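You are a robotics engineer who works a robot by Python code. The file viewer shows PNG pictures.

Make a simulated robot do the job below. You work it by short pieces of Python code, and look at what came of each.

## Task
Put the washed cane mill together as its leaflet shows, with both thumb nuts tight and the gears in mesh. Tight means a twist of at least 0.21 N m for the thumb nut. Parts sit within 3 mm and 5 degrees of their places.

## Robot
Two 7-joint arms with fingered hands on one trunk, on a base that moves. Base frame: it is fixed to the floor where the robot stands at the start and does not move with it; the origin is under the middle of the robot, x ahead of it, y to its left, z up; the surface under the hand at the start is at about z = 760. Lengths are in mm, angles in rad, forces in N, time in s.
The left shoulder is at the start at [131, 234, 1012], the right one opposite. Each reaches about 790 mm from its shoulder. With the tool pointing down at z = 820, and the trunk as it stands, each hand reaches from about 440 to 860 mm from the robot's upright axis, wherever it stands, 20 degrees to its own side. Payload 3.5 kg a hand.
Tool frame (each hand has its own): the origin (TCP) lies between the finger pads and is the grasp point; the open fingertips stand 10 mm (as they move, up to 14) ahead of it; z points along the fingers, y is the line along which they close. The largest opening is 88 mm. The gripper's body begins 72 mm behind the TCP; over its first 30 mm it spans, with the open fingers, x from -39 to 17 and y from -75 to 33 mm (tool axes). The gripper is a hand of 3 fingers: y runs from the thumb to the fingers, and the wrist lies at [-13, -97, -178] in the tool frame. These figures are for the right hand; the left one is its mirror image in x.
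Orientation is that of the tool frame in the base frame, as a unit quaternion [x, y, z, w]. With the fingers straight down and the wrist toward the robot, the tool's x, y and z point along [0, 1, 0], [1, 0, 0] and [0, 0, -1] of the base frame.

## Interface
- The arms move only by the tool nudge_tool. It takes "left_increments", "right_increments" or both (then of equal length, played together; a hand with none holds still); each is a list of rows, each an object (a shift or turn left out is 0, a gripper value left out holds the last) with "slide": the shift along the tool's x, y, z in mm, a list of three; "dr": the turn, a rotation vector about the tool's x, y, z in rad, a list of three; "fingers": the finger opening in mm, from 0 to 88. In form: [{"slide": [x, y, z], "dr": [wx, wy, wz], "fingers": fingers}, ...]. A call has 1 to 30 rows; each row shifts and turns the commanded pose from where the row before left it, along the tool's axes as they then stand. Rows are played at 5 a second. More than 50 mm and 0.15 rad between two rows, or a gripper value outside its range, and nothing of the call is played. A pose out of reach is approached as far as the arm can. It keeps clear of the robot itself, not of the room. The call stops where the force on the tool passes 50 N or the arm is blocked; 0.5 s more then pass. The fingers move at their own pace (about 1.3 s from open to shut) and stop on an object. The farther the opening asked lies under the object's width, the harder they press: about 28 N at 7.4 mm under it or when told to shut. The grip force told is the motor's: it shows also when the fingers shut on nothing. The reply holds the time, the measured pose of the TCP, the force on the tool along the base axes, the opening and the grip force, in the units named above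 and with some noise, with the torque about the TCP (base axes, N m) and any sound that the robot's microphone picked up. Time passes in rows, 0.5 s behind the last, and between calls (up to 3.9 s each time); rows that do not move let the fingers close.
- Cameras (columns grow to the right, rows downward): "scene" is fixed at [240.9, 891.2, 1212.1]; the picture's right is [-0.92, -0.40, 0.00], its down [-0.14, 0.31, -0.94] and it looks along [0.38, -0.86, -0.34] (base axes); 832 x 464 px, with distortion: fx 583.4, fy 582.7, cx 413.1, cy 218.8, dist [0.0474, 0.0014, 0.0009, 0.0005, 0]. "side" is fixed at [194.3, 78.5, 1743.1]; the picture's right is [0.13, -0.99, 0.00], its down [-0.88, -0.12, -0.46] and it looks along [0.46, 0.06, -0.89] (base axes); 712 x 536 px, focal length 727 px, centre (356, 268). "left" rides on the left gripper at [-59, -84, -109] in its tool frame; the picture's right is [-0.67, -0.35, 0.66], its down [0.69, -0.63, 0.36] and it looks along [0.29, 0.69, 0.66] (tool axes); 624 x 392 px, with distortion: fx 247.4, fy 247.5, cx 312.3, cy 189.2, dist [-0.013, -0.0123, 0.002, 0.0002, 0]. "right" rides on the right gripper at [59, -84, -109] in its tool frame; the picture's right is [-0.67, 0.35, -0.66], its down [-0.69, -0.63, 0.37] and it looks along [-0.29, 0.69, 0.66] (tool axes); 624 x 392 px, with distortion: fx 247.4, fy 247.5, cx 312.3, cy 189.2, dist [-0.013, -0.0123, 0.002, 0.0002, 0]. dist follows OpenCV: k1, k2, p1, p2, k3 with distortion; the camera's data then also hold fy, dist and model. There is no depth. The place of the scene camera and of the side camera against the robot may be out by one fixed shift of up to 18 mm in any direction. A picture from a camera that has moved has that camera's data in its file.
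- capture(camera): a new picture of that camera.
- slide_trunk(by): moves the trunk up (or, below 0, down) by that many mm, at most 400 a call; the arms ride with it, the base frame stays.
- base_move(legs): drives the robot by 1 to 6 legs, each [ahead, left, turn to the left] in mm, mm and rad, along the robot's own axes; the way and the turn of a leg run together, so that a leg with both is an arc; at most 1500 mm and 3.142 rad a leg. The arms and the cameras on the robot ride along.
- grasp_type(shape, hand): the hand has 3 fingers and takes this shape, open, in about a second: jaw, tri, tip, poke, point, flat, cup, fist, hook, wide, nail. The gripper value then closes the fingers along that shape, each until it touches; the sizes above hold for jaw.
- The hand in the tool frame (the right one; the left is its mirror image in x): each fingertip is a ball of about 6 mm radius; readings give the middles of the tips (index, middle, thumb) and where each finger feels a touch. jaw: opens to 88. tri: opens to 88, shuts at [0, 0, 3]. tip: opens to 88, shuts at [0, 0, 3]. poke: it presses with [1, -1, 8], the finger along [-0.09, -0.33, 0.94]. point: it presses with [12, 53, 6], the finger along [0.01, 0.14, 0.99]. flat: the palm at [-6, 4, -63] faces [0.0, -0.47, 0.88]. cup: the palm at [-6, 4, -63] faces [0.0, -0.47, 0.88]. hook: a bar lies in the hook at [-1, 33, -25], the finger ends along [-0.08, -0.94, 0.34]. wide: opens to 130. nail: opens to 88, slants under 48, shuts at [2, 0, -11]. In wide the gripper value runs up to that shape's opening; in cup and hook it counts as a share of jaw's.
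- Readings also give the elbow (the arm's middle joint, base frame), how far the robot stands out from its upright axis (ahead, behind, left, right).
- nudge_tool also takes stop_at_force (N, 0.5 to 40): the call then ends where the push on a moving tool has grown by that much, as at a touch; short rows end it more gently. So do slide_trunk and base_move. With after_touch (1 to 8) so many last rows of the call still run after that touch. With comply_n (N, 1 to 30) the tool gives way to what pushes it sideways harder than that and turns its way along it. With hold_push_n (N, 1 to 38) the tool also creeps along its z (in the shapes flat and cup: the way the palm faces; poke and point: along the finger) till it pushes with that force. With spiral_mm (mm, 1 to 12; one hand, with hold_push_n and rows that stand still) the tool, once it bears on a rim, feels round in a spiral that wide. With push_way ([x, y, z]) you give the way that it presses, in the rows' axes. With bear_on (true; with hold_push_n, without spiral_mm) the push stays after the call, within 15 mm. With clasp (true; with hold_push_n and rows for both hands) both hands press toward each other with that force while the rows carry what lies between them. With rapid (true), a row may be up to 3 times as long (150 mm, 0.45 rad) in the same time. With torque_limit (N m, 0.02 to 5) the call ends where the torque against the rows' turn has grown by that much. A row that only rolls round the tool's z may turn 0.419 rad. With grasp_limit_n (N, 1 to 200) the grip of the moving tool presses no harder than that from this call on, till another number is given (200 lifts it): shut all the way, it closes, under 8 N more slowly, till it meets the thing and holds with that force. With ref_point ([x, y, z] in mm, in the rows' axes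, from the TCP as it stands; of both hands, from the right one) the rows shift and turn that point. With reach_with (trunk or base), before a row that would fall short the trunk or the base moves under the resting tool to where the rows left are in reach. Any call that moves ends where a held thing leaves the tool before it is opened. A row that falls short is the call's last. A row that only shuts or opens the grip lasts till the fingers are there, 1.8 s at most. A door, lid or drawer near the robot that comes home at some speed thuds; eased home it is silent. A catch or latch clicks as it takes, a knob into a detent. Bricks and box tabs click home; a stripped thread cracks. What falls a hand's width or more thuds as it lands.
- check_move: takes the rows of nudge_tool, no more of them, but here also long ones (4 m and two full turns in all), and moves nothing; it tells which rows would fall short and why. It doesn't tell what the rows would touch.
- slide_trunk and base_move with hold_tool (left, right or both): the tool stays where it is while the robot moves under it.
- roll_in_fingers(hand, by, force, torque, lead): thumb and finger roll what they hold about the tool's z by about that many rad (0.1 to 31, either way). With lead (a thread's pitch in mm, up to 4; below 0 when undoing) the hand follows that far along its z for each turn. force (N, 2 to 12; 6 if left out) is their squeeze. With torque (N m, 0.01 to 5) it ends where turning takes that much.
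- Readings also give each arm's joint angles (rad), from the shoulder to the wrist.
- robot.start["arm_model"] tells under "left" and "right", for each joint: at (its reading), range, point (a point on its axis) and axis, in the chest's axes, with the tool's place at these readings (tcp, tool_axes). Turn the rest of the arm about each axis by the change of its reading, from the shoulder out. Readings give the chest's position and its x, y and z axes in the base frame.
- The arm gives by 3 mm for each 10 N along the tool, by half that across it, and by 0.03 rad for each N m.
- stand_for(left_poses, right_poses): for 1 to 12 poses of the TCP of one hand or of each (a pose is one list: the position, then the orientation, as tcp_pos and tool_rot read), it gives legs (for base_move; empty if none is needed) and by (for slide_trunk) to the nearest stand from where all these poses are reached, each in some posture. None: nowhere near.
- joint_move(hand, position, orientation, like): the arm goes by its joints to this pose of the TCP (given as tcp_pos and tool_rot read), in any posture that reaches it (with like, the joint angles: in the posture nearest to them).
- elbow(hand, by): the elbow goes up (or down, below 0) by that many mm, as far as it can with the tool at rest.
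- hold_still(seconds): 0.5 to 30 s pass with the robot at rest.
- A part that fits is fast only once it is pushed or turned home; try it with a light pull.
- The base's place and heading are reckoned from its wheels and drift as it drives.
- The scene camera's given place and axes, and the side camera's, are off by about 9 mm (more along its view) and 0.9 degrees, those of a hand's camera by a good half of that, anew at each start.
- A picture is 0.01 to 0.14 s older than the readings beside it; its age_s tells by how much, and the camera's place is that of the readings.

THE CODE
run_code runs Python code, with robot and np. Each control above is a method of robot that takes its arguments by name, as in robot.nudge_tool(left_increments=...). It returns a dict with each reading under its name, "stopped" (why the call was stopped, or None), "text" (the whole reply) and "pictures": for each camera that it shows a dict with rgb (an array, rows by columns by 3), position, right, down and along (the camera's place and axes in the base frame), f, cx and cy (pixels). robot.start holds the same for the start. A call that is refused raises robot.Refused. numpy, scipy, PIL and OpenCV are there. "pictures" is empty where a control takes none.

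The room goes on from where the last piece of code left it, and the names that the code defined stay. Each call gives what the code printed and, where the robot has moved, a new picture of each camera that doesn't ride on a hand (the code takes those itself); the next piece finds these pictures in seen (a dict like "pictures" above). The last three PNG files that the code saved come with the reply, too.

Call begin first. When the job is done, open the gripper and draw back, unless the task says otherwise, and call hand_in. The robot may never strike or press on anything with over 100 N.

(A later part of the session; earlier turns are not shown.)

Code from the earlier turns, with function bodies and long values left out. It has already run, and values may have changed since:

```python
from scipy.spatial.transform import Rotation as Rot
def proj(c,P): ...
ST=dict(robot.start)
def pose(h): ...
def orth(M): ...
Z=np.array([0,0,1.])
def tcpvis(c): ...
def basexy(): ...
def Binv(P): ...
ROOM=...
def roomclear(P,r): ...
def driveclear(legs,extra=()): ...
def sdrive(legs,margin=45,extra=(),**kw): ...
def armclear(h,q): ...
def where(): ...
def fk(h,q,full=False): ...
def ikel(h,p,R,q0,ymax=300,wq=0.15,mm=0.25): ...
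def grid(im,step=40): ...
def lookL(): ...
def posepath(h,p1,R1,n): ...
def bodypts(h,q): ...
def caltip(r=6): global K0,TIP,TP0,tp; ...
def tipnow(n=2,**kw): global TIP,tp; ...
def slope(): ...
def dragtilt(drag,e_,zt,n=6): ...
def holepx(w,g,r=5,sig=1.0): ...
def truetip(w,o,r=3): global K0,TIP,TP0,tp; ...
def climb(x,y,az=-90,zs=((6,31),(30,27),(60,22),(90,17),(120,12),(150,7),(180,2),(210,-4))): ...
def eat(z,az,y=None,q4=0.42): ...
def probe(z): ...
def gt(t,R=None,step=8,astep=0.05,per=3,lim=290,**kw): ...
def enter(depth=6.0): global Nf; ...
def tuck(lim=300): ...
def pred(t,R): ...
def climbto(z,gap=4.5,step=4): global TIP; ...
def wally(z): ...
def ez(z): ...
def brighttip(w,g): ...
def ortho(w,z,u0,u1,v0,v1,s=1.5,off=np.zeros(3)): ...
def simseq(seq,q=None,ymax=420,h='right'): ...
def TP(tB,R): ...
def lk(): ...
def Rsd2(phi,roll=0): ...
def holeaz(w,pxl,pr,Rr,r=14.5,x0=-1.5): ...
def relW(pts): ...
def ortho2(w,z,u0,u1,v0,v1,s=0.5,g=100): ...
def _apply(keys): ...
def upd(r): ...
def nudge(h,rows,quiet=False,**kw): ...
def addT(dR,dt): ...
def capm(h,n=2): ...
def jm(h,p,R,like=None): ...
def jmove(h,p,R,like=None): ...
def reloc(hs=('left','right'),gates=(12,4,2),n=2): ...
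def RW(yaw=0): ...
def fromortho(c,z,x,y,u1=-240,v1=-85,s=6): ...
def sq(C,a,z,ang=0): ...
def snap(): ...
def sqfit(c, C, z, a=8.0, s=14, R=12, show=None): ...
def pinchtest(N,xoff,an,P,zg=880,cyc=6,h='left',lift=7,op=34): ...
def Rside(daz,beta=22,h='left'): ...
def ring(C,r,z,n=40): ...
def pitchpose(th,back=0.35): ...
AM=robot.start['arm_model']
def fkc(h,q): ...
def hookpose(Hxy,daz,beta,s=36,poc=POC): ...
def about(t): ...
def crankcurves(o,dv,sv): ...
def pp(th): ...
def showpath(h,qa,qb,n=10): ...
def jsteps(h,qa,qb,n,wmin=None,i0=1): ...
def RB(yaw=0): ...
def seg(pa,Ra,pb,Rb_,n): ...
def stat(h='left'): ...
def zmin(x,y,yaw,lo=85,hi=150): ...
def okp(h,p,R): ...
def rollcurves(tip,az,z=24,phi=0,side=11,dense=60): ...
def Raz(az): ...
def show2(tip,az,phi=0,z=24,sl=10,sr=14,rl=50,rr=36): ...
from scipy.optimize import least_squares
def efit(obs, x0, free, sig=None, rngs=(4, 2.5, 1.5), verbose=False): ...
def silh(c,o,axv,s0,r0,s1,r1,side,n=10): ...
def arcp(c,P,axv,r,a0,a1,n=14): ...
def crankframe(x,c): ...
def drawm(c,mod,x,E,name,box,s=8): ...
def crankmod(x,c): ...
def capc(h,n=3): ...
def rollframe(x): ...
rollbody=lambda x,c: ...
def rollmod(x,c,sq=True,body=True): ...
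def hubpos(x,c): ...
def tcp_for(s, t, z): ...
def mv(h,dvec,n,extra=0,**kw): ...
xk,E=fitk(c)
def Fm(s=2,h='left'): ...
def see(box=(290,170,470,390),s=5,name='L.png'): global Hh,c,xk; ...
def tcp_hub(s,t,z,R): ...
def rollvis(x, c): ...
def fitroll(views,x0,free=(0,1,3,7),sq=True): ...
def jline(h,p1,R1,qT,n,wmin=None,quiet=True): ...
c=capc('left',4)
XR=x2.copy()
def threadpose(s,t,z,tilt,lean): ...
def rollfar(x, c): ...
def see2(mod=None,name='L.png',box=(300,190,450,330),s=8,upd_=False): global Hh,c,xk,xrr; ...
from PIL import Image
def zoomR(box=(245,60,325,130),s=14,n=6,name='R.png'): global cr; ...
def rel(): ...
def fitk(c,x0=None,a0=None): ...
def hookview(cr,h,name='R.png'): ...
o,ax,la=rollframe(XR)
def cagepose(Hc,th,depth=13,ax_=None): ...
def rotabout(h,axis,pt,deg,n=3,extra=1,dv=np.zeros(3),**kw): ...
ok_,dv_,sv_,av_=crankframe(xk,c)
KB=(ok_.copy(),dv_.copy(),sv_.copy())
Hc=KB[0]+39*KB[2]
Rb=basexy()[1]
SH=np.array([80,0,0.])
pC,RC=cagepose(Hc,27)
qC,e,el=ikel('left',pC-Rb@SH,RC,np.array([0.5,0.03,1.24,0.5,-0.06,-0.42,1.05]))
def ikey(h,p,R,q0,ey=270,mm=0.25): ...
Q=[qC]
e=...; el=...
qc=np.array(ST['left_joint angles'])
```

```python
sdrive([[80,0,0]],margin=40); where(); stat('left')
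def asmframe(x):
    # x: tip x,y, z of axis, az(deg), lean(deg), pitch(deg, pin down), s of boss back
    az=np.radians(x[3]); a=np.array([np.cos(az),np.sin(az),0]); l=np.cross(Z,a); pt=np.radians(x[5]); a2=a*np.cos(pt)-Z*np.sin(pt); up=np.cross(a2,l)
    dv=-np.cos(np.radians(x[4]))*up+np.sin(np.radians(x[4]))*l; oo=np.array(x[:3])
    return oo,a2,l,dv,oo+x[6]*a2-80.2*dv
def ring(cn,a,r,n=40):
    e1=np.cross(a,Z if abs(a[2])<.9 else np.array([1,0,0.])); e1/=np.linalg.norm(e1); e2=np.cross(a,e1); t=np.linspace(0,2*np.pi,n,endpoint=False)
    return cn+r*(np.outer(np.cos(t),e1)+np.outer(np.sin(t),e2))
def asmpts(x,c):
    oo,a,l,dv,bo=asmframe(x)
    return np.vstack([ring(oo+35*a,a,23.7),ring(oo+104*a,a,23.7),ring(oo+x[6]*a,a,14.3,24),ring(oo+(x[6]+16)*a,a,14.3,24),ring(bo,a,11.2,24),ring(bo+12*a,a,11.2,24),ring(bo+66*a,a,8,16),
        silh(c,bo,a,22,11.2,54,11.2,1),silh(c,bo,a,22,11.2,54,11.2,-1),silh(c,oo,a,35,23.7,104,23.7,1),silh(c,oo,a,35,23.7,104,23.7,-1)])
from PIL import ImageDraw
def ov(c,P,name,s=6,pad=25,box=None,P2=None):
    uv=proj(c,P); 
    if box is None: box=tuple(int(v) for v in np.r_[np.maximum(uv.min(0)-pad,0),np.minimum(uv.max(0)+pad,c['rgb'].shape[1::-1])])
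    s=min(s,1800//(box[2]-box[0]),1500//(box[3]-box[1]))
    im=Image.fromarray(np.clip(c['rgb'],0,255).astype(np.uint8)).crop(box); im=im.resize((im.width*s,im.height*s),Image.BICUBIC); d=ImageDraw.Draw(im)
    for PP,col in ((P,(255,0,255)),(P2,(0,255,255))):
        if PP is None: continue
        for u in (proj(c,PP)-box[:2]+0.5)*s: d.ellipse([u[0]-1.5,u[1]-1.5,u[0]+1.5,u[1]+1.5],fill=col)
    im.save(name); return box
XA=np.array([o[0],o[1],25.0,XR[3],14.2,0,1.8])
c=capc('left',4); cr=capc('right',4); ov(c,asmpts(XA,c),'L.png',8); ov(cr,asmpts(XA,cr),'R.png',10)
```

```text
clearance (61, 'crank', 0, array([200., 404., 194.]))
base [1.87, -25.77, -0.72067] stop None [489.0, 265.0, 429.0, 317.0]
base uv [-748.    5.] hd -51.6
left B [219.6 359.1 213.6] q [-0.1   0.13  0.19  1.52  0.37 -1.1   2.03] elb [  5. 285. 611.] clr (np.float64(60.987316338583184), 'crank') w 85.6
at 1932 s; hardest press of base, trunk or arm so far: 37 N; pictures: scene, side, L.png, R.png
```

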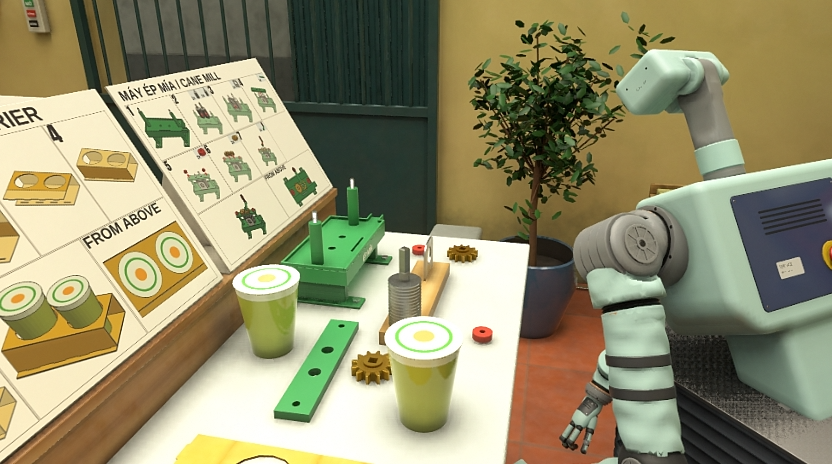

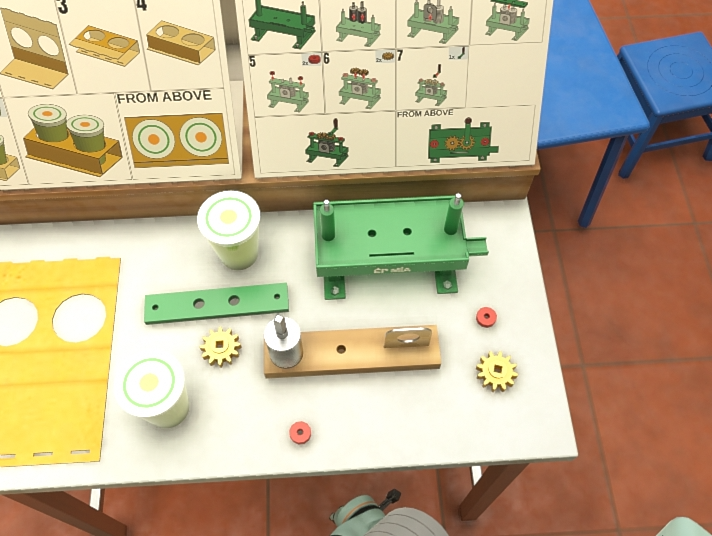

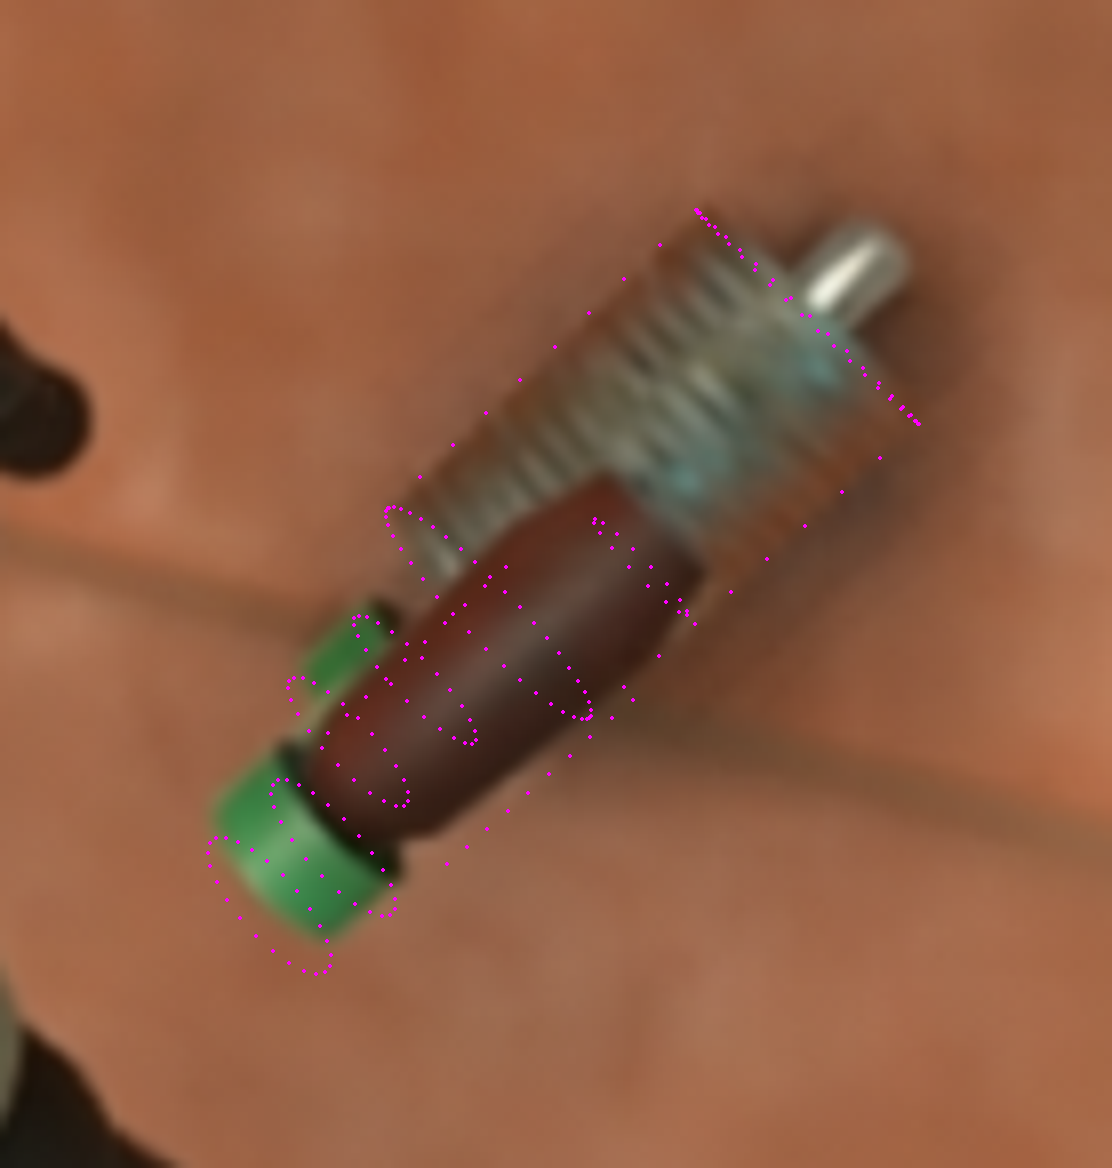

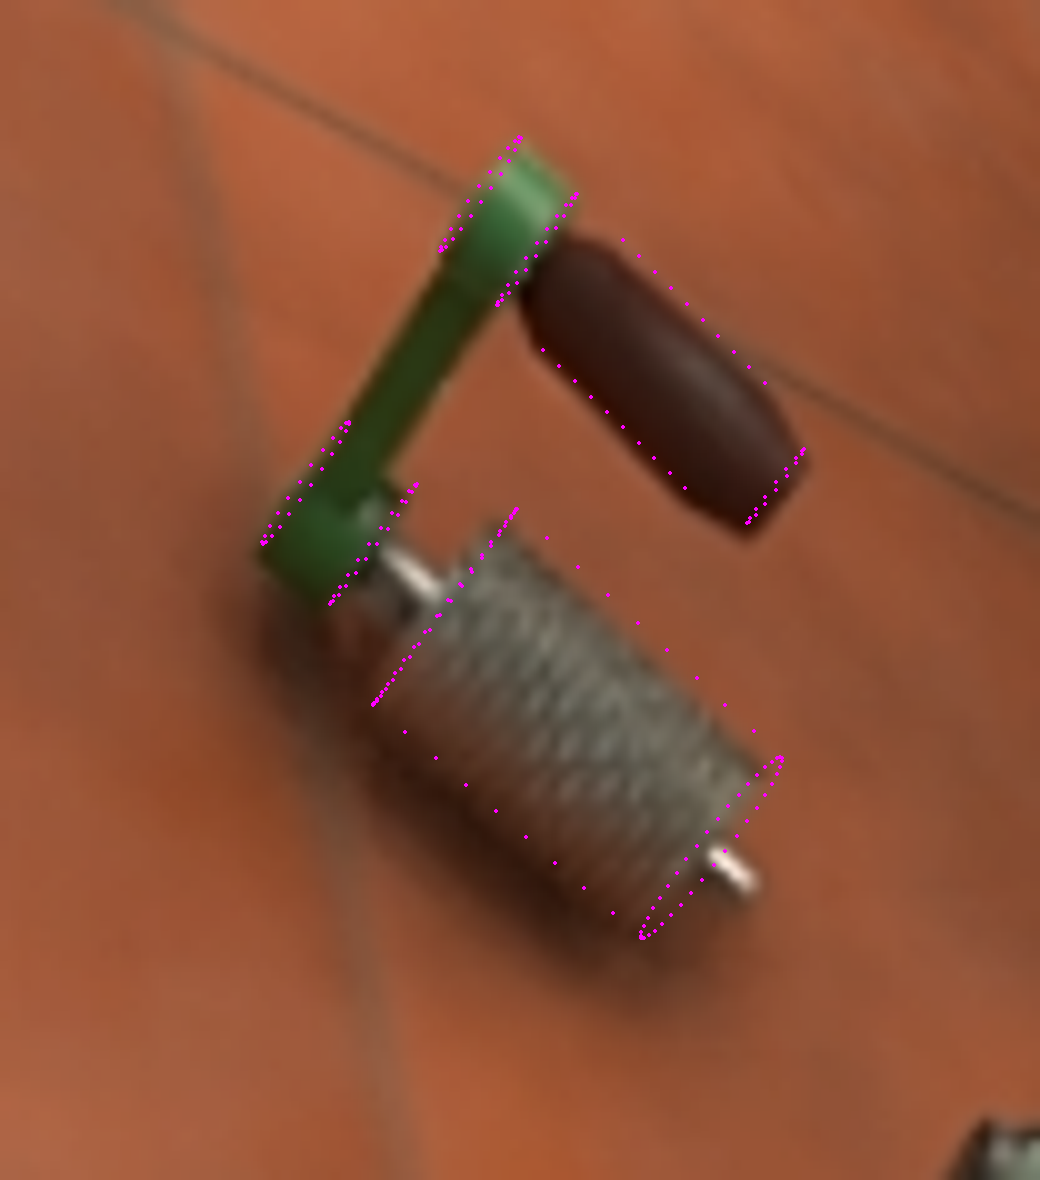

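```python
def hframe(x):
    az=np.radians(x[3]); pt=np.radians(x[4]); a=np.array([np.cos(az)*np.cos(pt),np.sin(az)*np.cos(pt),-np.sin(pt)]); return np.array(x[:3]),a
def hmod(x,c):
    bo,a=hframe(x); im=c['rgb'].astype(float); gr=im[...,1]-im[...,0]
    return [(silh(c,bo,a,24,11.2,52,11.2,1),im,12),(silh(c,bo,a,24,11.2,52,11.2,-1),im,12),
            (silh(c,bo,a,2,11.2,10,11.2,1,4),gr,12),(silh(c,bo,a,2,11.2,10,11.2,-1,4),gr,12),(arcp(c,bo+12*a,a,11.2,-50,50,8),gr,12),(arcp(c,bo+66*a,a,8,-50,50,6),im,10)]
bo=asmframe(XA)[4]; XH=np.r_[bo+3*la+2*ax,XR[3],0]
XH,E=efit([(c,hmod),(cr,hmod)],XH,[0,1,2,3],sig=[5,5,3,2,2],rngs=(4,3,2)); print(np.round([(XH[:3]-o)@ax,(XH[:3]-o)@la,XH[2],XH[3]],1))
bo,a=hframe(XH); Hc=bo+39*a; pC,RC=cagepose(Hc,27,13,a)
q,e,el=ikey('left',pC+45*Z,RC,np.array(ST['left_joint angles']),280); print(q.round(2),e,el,armclear('left',q))
jline('left',pC+45*Z,RC,q,3); stat('left')
c=capc('left',4); cr=capc('right',4)
XH,E=efit([(c,hmod),(cr,hmod)],XH,[0,1,2,3],sig=[5,5,3,2,2],rngs=(4,3,2)); print(np.round([(XH[:3]-o)@ax,(XH[:3]-o)@la,XH[2],XH[3]],1))
def hpts(x,c): return np.vstack([m[0] for m in hmod(x,c)])
def tipsW(h,c=None):
    p,R=tcpvis(c) if c is not None else pose(h); return np.array([p+R@np.array(t) for t in ST[h+'_fingertips']])
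ov(c,hpts(XH,c),'L.png',6,pad=60,P2=tipsW('left',c)); ov(cr,hpts(XH,cr),'R.png',10,pad=40,P2=tipsW('left',c))
```

```text
[  5.  -16.   99.6 -24.2]
[ 0.15  0.11  0.29  0.98  0.23 -0.75  1.85] 0.0 [ 79. 280. 579.] (np.float64(-15.0), 'crank')
left B [223.8 362.9 133.5] q [ 0.13  0.16  0.2   1.    0.26 -0.76  1.93] elb [ 77. 289. 585.] clr (np.float64(-15.0), 'crank') w 85.6 
[  4.5 -17.7 100.5 -24.2]
at 1935 s; hardest press of base, trunk or arm so far: 37 N; pictures: scene, side, L.png, R.png
```

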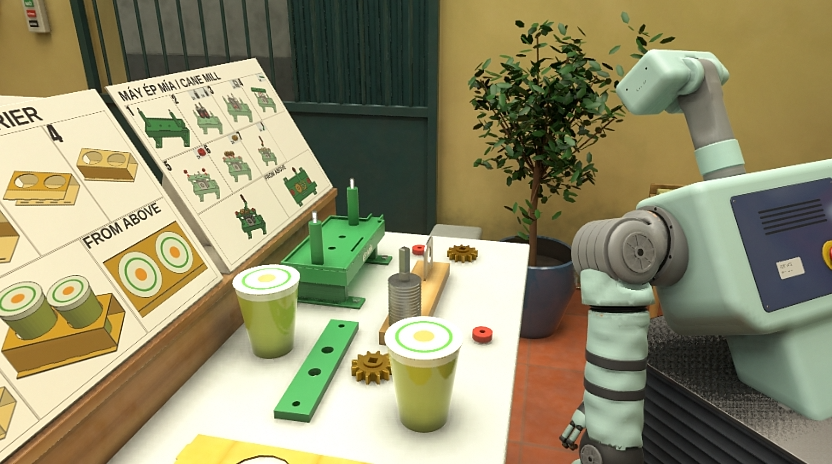

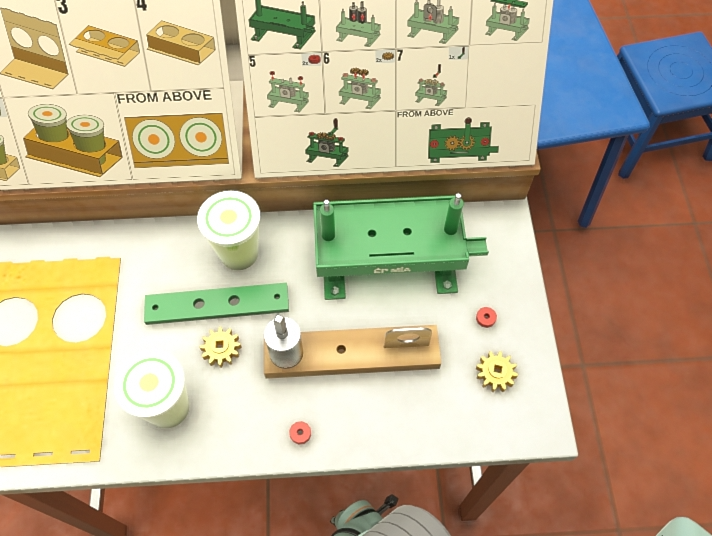

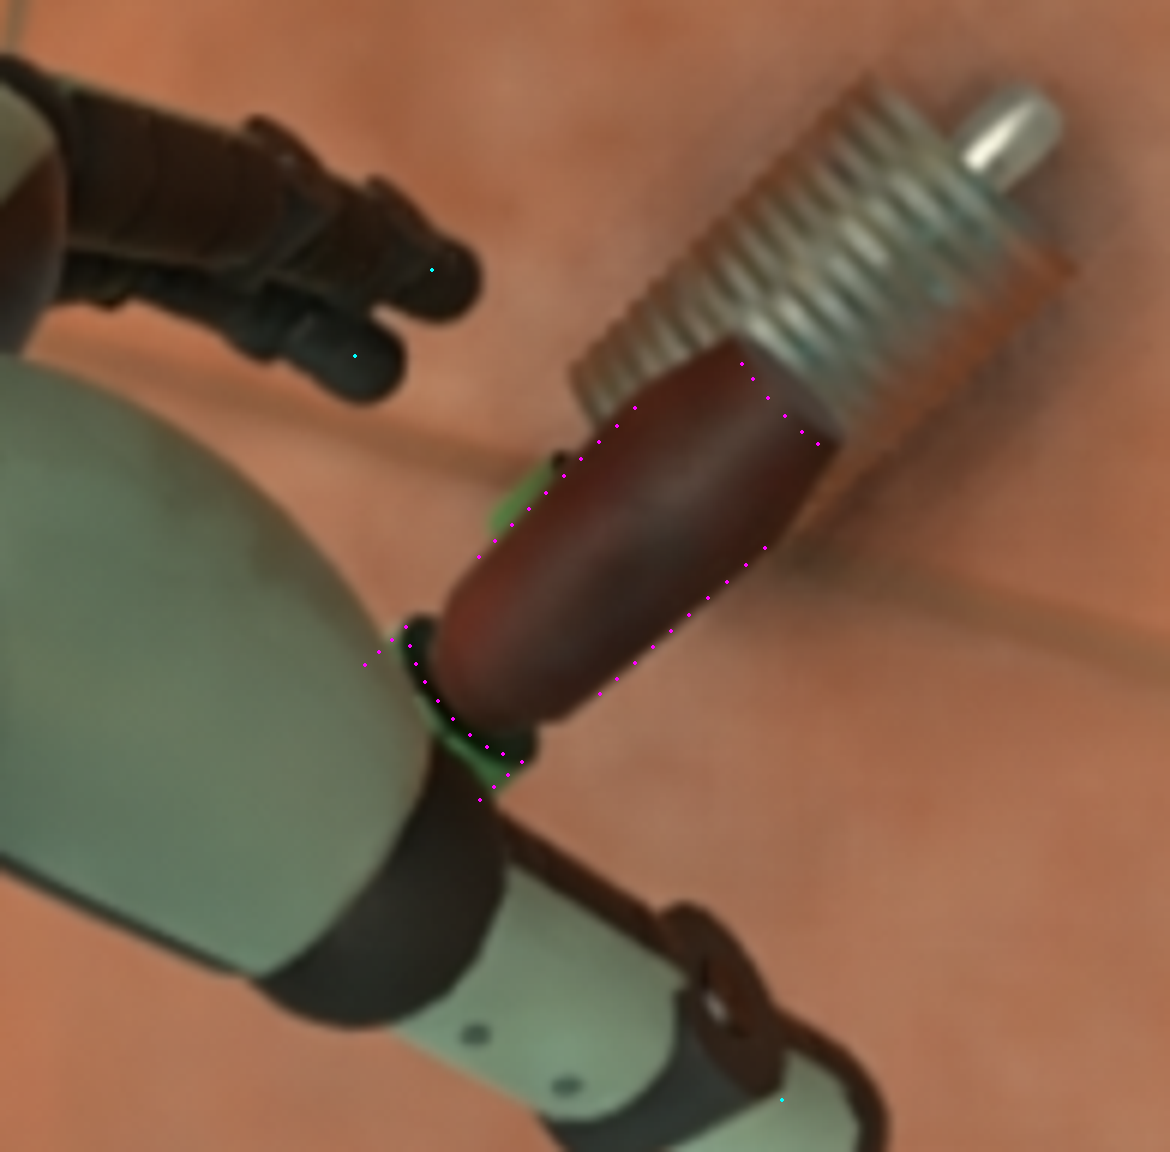

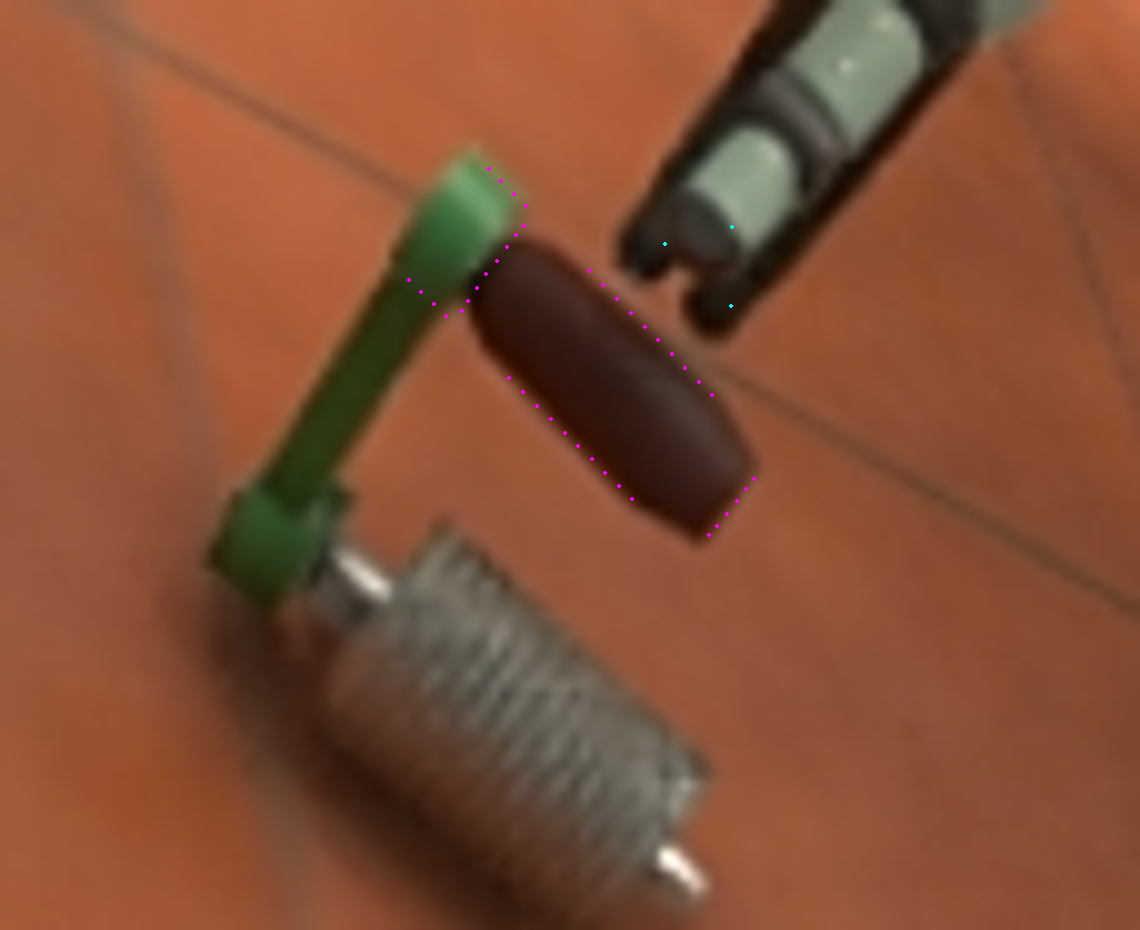

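```python
ROOM.pop('crank',None)
x=XH.copy(); x[2]=103.5
XH,E=efit([(c,hmod)],x,[0,1,3],sig=[5,5,3,2,2],rngs=(5,3,2)); print(np.round([(XH[:3]-o)@ax,(XH[:3]-o)@la,XH[2],XH[3]],1))
bo,a=hframe(XH); Hc=bo+40*a; pC,RC=cagepose(Hc,27,14,a)
pv,Rv=tcpvis(c); print('tcpvis-pose',(pv-pose('left')[0]).round(1))
q,e,el=ikey('left',pC,RC,np.array(ST['left_joint angles']),280); print(q.round(2),e,el,armclear('left',q))
nudge('left',[{'fingers':76},{}],quiet=True,grasp_limit_n=25)
jline('left',pC,RC,q,4); stat('left'); print(Fm(1),ST['left_touch'],(pose('left')[0]-pC).round(1))
c=capc('left',4); cr=capc('right',4)
XH,E=efit([(c,hmod)],XH,[0,1,3],sig=[5,5,3,2,2],rngs=(4,3,2)); print(np.round([(XH[:3]-o)@ax,(XH[:3]-o)@la,XH[2],XH[3]],1))
pv,Rv=tcpvis(c); bo,a=hframe(XH); print('handle in tool',(Rv.T@(bo+40*a-pv)).round(1),(Rv.T@a).round(3))
ov(c,hpts(XH,c),'L.png',6,pad=40,P2=tipsW('left',c)); ov(cr,hpts(XH,cr),'R.png',10,pad=40,P2=tipsW('left',c))
```

```text
[  6.3 -18.7 103.5 -23.1]
tcpvis-pose [-0.8  1.5  0.6]
[ 0.43  0.11  0.64  0.45 -0.01 -0.42  1.59] 0.0 [161. 280. 566.] (np.float64(3.871191993369578), 'roller')
left B [228.3 360.3  90.9] q [ 0.38  0.12  0.51  0.52  0.06 -0.46  1.67] elb [147. 280. 564.] clr (np.float64(10.028730991978563), 'roller') w 73.3 
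[-0.02  0.08  0.23] None [ 0.7 -1.9 -0. ]
[  7.3 -18.6 103.5 -23.6]
handle in tool [ -1.2  -1.1 -13.4] [-1. -0.  0.]
at 1939 s; hardest press of base, trunk or arm so far: 37 N; pictures: scene, side, L.png, R.png
```

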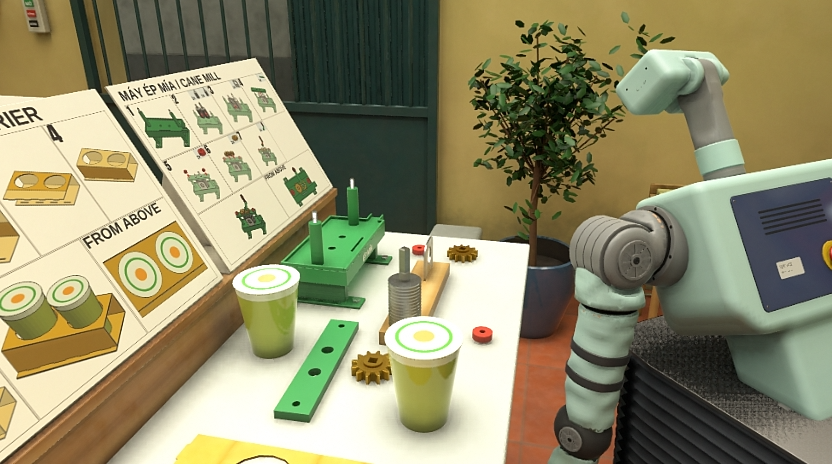

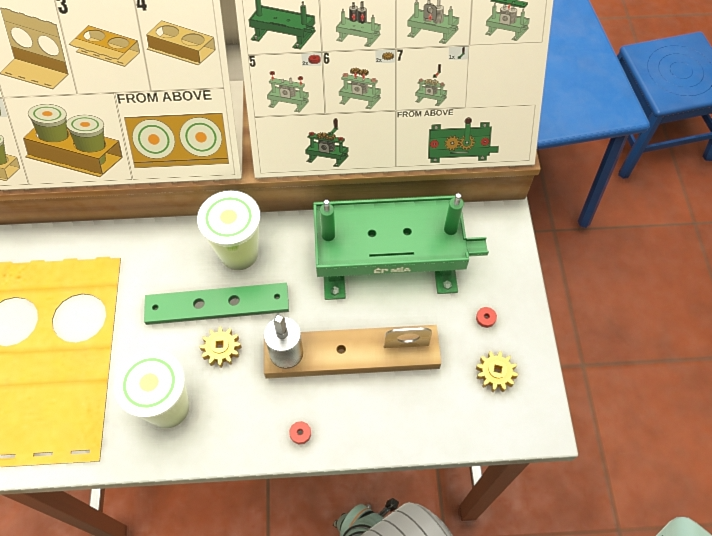

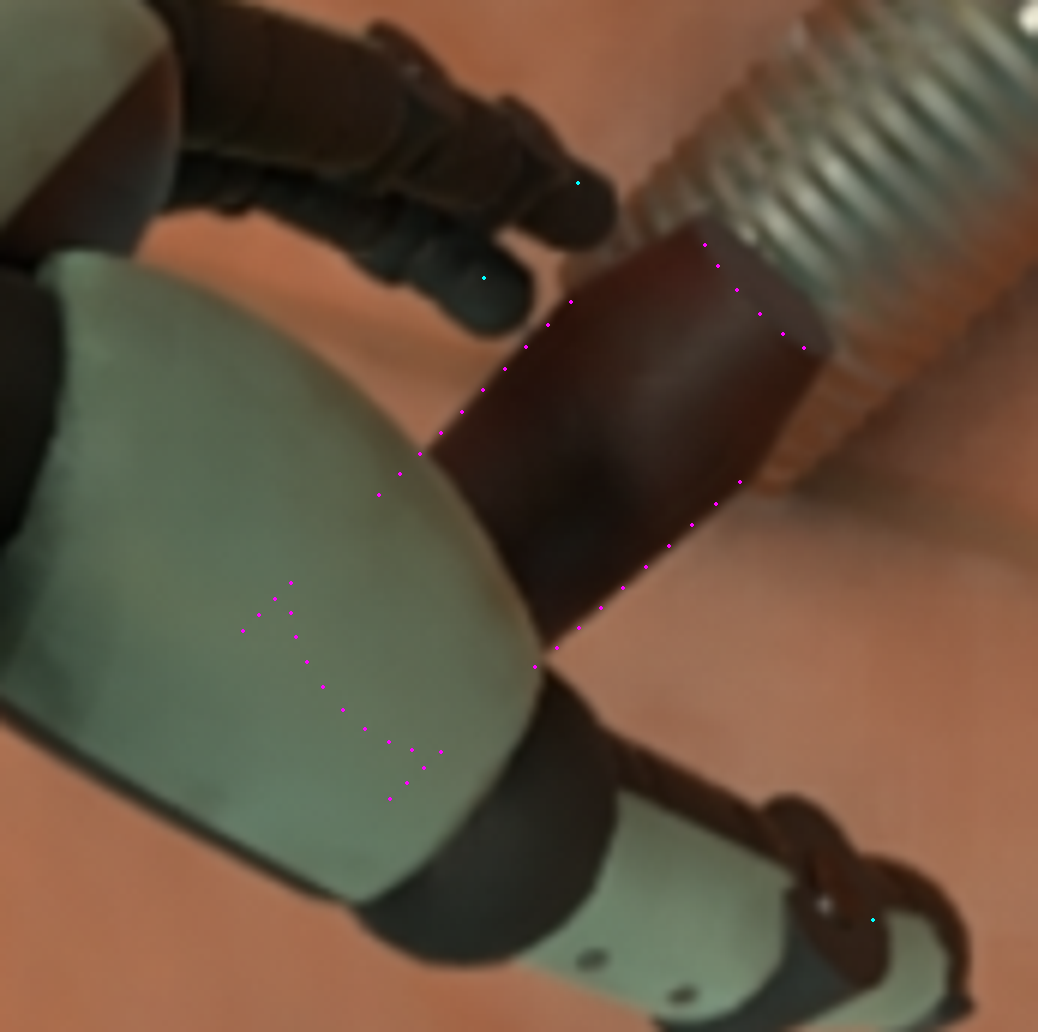

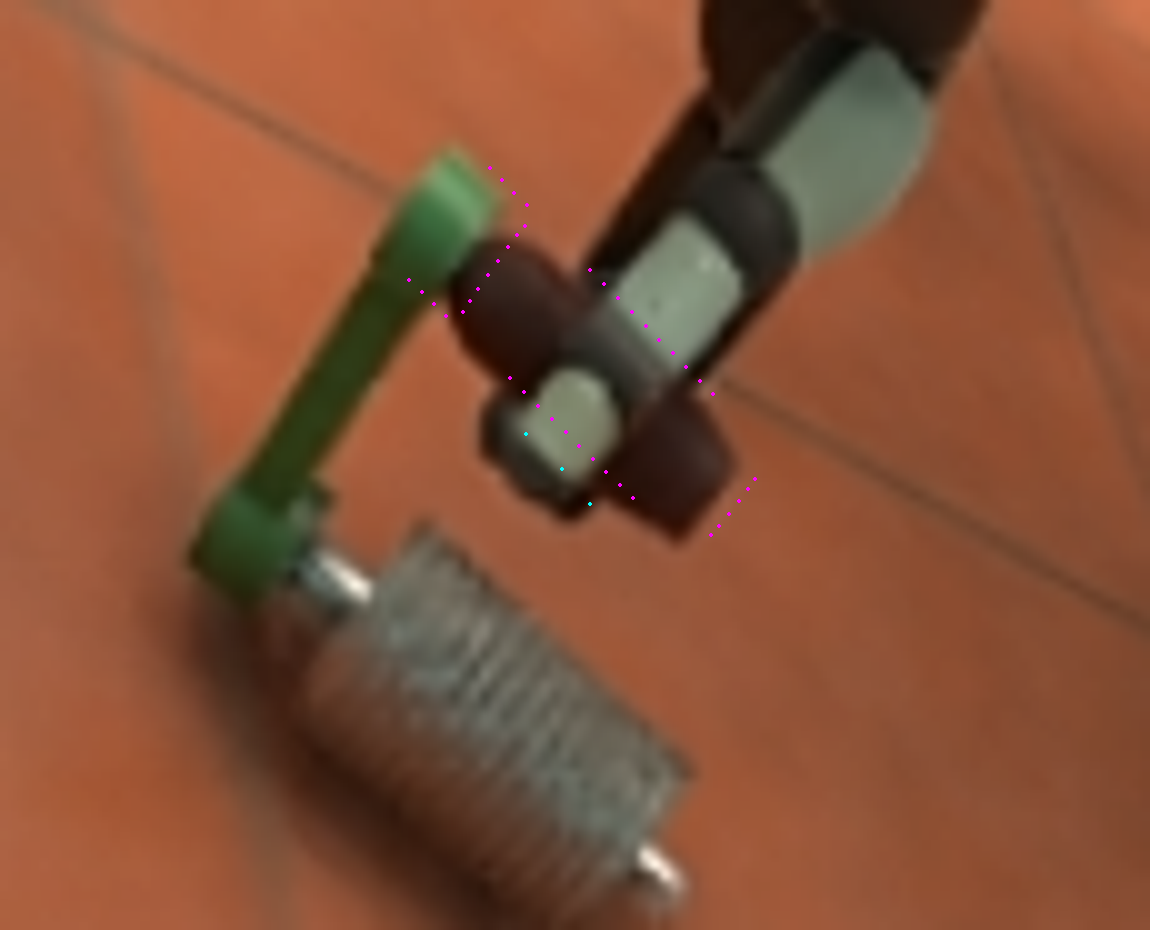

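```python
for g in (45,34,28):
    nudge('left',[{'fingers':g},{}],quiet=True,grasp_limit_n=4); print(g,ST['left_grip_width'],ST['left_finger_force'],ST['left_fingertips'],ST['left_touch'])
nudge('left',[{'fingers':0},{},{},{},{}],quiet=True,grasp_limit_n=4); print(ST['left_grip_width'],ST['left_finger_force'],ST['left_fingertips'],ST['left_touch'],Fm(1))
c=capc('left',4); cr=capc('right',4)
bL=ov(c,hpts(XH,c),'L.png',6,pad=40,P2=tipsW('left',c)); bR=ov(cr,hpts(XH,cr),'R.png',10,pad=40,P2=tipsW('left',c))
```

```text
45 45.0 0.1 [[-7.4, 28.7, 4.0], [6.8, 29.0, 3.2], [-0.5, -28.0, 2.2]] None
34 33.4 0.1 [[-7.9, 22.8, 2.5], [7.5, 23.3, 1.5], [-0.5, -24.7, 2.7]] None
28 25.6 0.0 [[-6.9, 19.9, 4.1], [7.7, 20.4, 3.9], [0.0, -20.4, 3.3]] None
6.2 3.5 [[-6.5, 9.7, 3.3], [6.5, 5.8, 2.9], [0.2, -11.0, 2.8]] [[-9.5, 11.4, -8.9], [7.0, 8.1, -3.1], [-0.2, -10.0, -8.3]] [-0.58  0.56 -0.12]
at 1946 s; hardest press of base, trunk or arm so far: 37 N; pictures: scene, side, L.png, R.png
```

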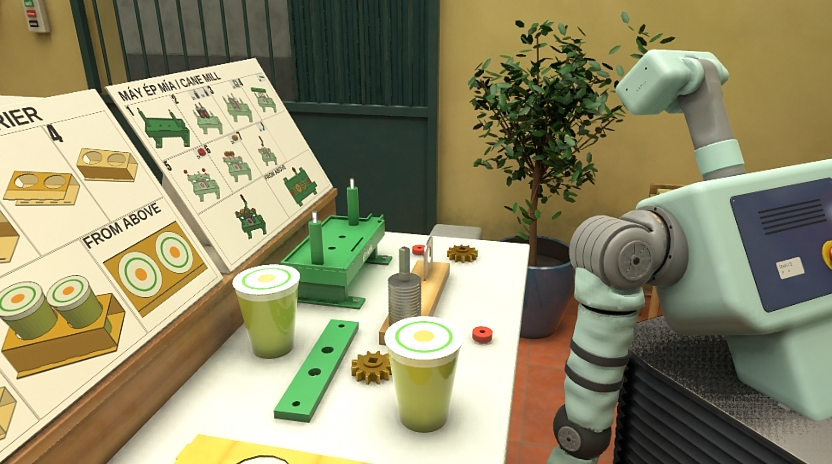

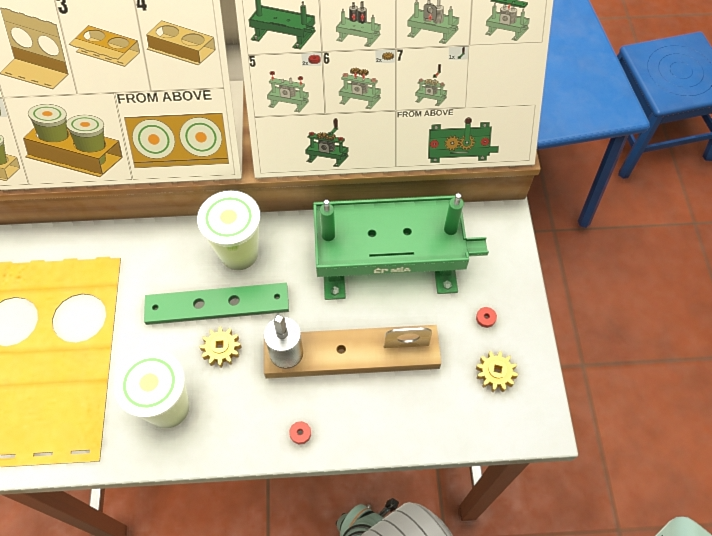

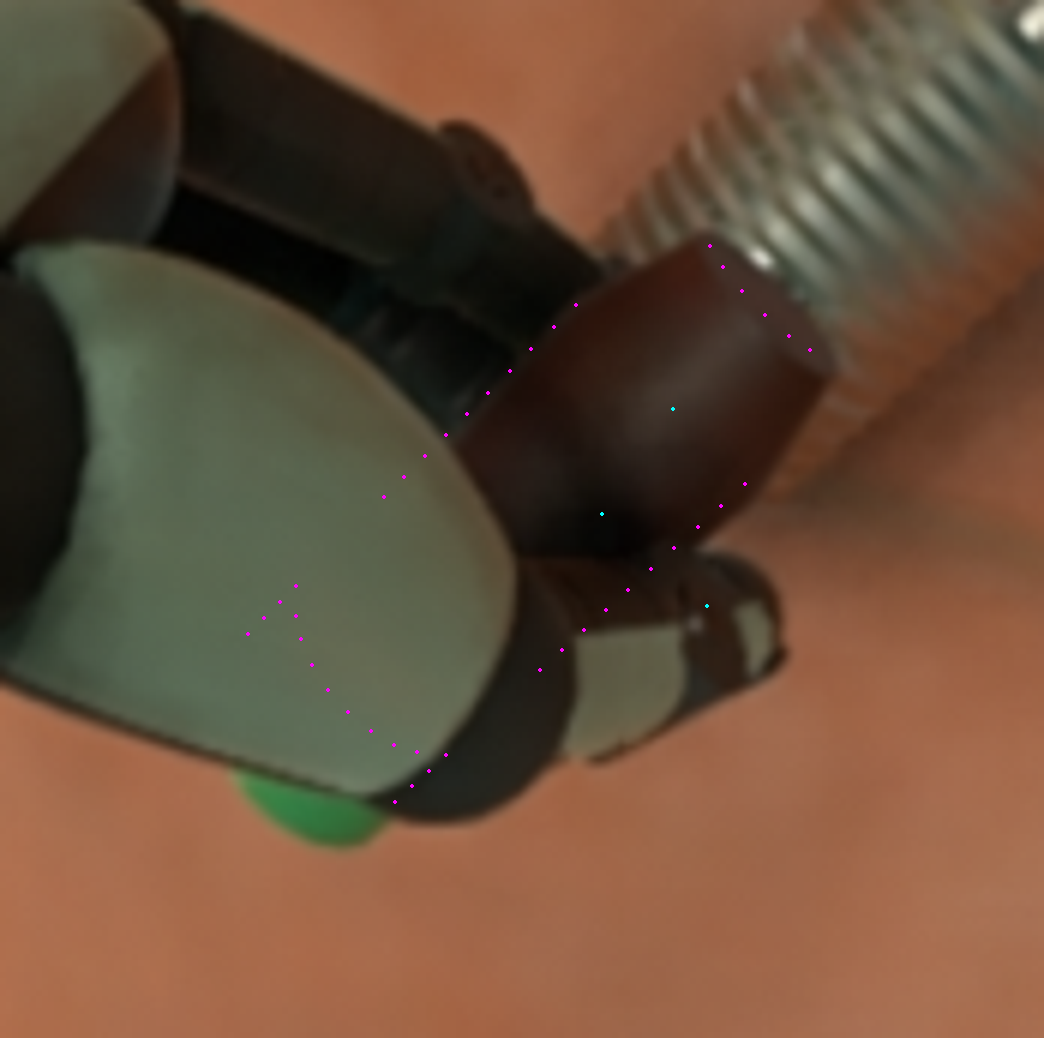

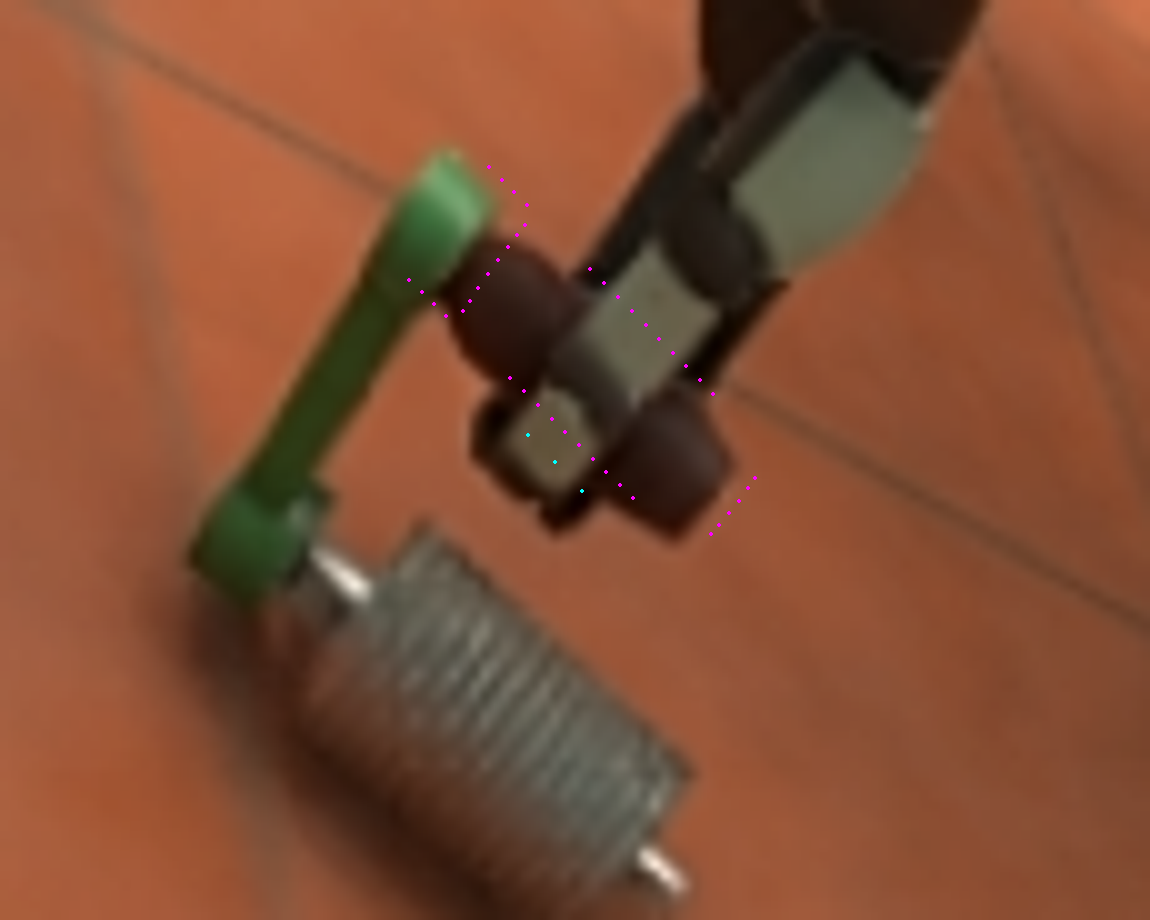

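```python
def gs(h='left',tag=''): print(tag,'z %.1f'%pose(h)[0][2],'w',ST[h+'_grip_width'],'gf',ST[h+'_finger_force'],ST[h+'_fingertips'],ST[h+'_touch'],np.round(ST.get(h+'_mean force'),1),ST['stopped'] or '')
for gl in (10,16,22):
    nudge('left',[{'fingers':0},{},{},{},{}],quiet=True,grasp_limit_n=gl); gs(tag=gl)
    if ST['stopped']: break
for i in range(4):
    if ST['stopped'] or ST['left_grip_width']>13: break
    mv('left',3*Z,2,4); gs(tag='up')
c=capc('left',3); cr=capc('right',3)
ov(c,hpts(XH,c),'L.png',6,box=bL); ov(cr,hpts(XH,cr),'R.png',9,box=(bR[0],bR[1]-5,bR[2]+10,bR[3]+20))
```

```text
10 z 90.1 w 5.6 gf 9.9 [[-6.5, 9.7, 3.3], [8.5, 5.6, 1.9], [1.1, -8.6, 2.5]] [[-7.5, 12.2, -10.6], [6.4, 8.9, -4.1], [0.9, -8.5, -7.8]] [-0.6  0.8  0.1] 
16 z 89.8 w 5.7 gf 15.7 [[-6.5, 9.0, 2.5], [8.0, 3.1, 0.6], [0.5, -6.1, 1.5]] [[-8.0, 14.5, -11.0], [6.7, 8.8, -6.2], [-0.5, -5.6, -7.6]] [-1.2  1.2 -0.1] 
22 z 90.1 w 3.9 gf 22.6 [[-12.3, 5.9, 1.3], [6.5, 2.6, 1.9], [1.4, -3.6, -0.2]] [[-14.1, 11.9, -11.6], [7.2, 15.4, -12.6], [0.1, -5.4, -8.5]] [-0.1  0.8 -1.8] 
up z 93.4 w 4.6 gf 21.7 [[-8.7, 6.2, 4.1], [9.1, 2.3, 0.8], [-0.3, -4.3, 0.0]] [[-9.5, 13.1, -11.8], [9.7, 16.1, -13.6], [-1.3, -6.4, -10.3]] [ 1.3 -0.  -2.9] 
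up z 94.3 w 5.0 gf 22.3 [[-7.2, 6.5, 1.8], [9.8, 0.1, 1.0], [-0.5, -3.4, -0.4]] [[-8.8, 12.5, -13.5], [9.0, 15.6, -14.4], [-2.0, -5.7, -11.9]] [ 0.7  0.2 -9.4] 
up z 98.3 w 4.9 gf 22.2 [[-7.2, 6.5, 1.8], [8.3, 1.7, 0.8], [-0.5, -3.4, -0.4]] [[-9.1, 12.8, -11.9], [7.8, 14.7, -14.6], [-1.6, -5.9, -11.1]] [  0.2   0.3 -10.3] 
up z 100.6 w 4.8 gf 21.6 [[-7.2, 6.5, 1.8], [8.3, 1.7, 0.8], [0.0, -3.1, 0.6]] [[-9.0, 13.6, -12.3], [7.2, 14.5, -15.6], [0.4, -4.6, -9.5]] [ -0.    0.3 -11.6]
at 1955 s; hardest press of base, trunk or arm so far: 37 N; pictures: scene, side, L.png, R.png
```

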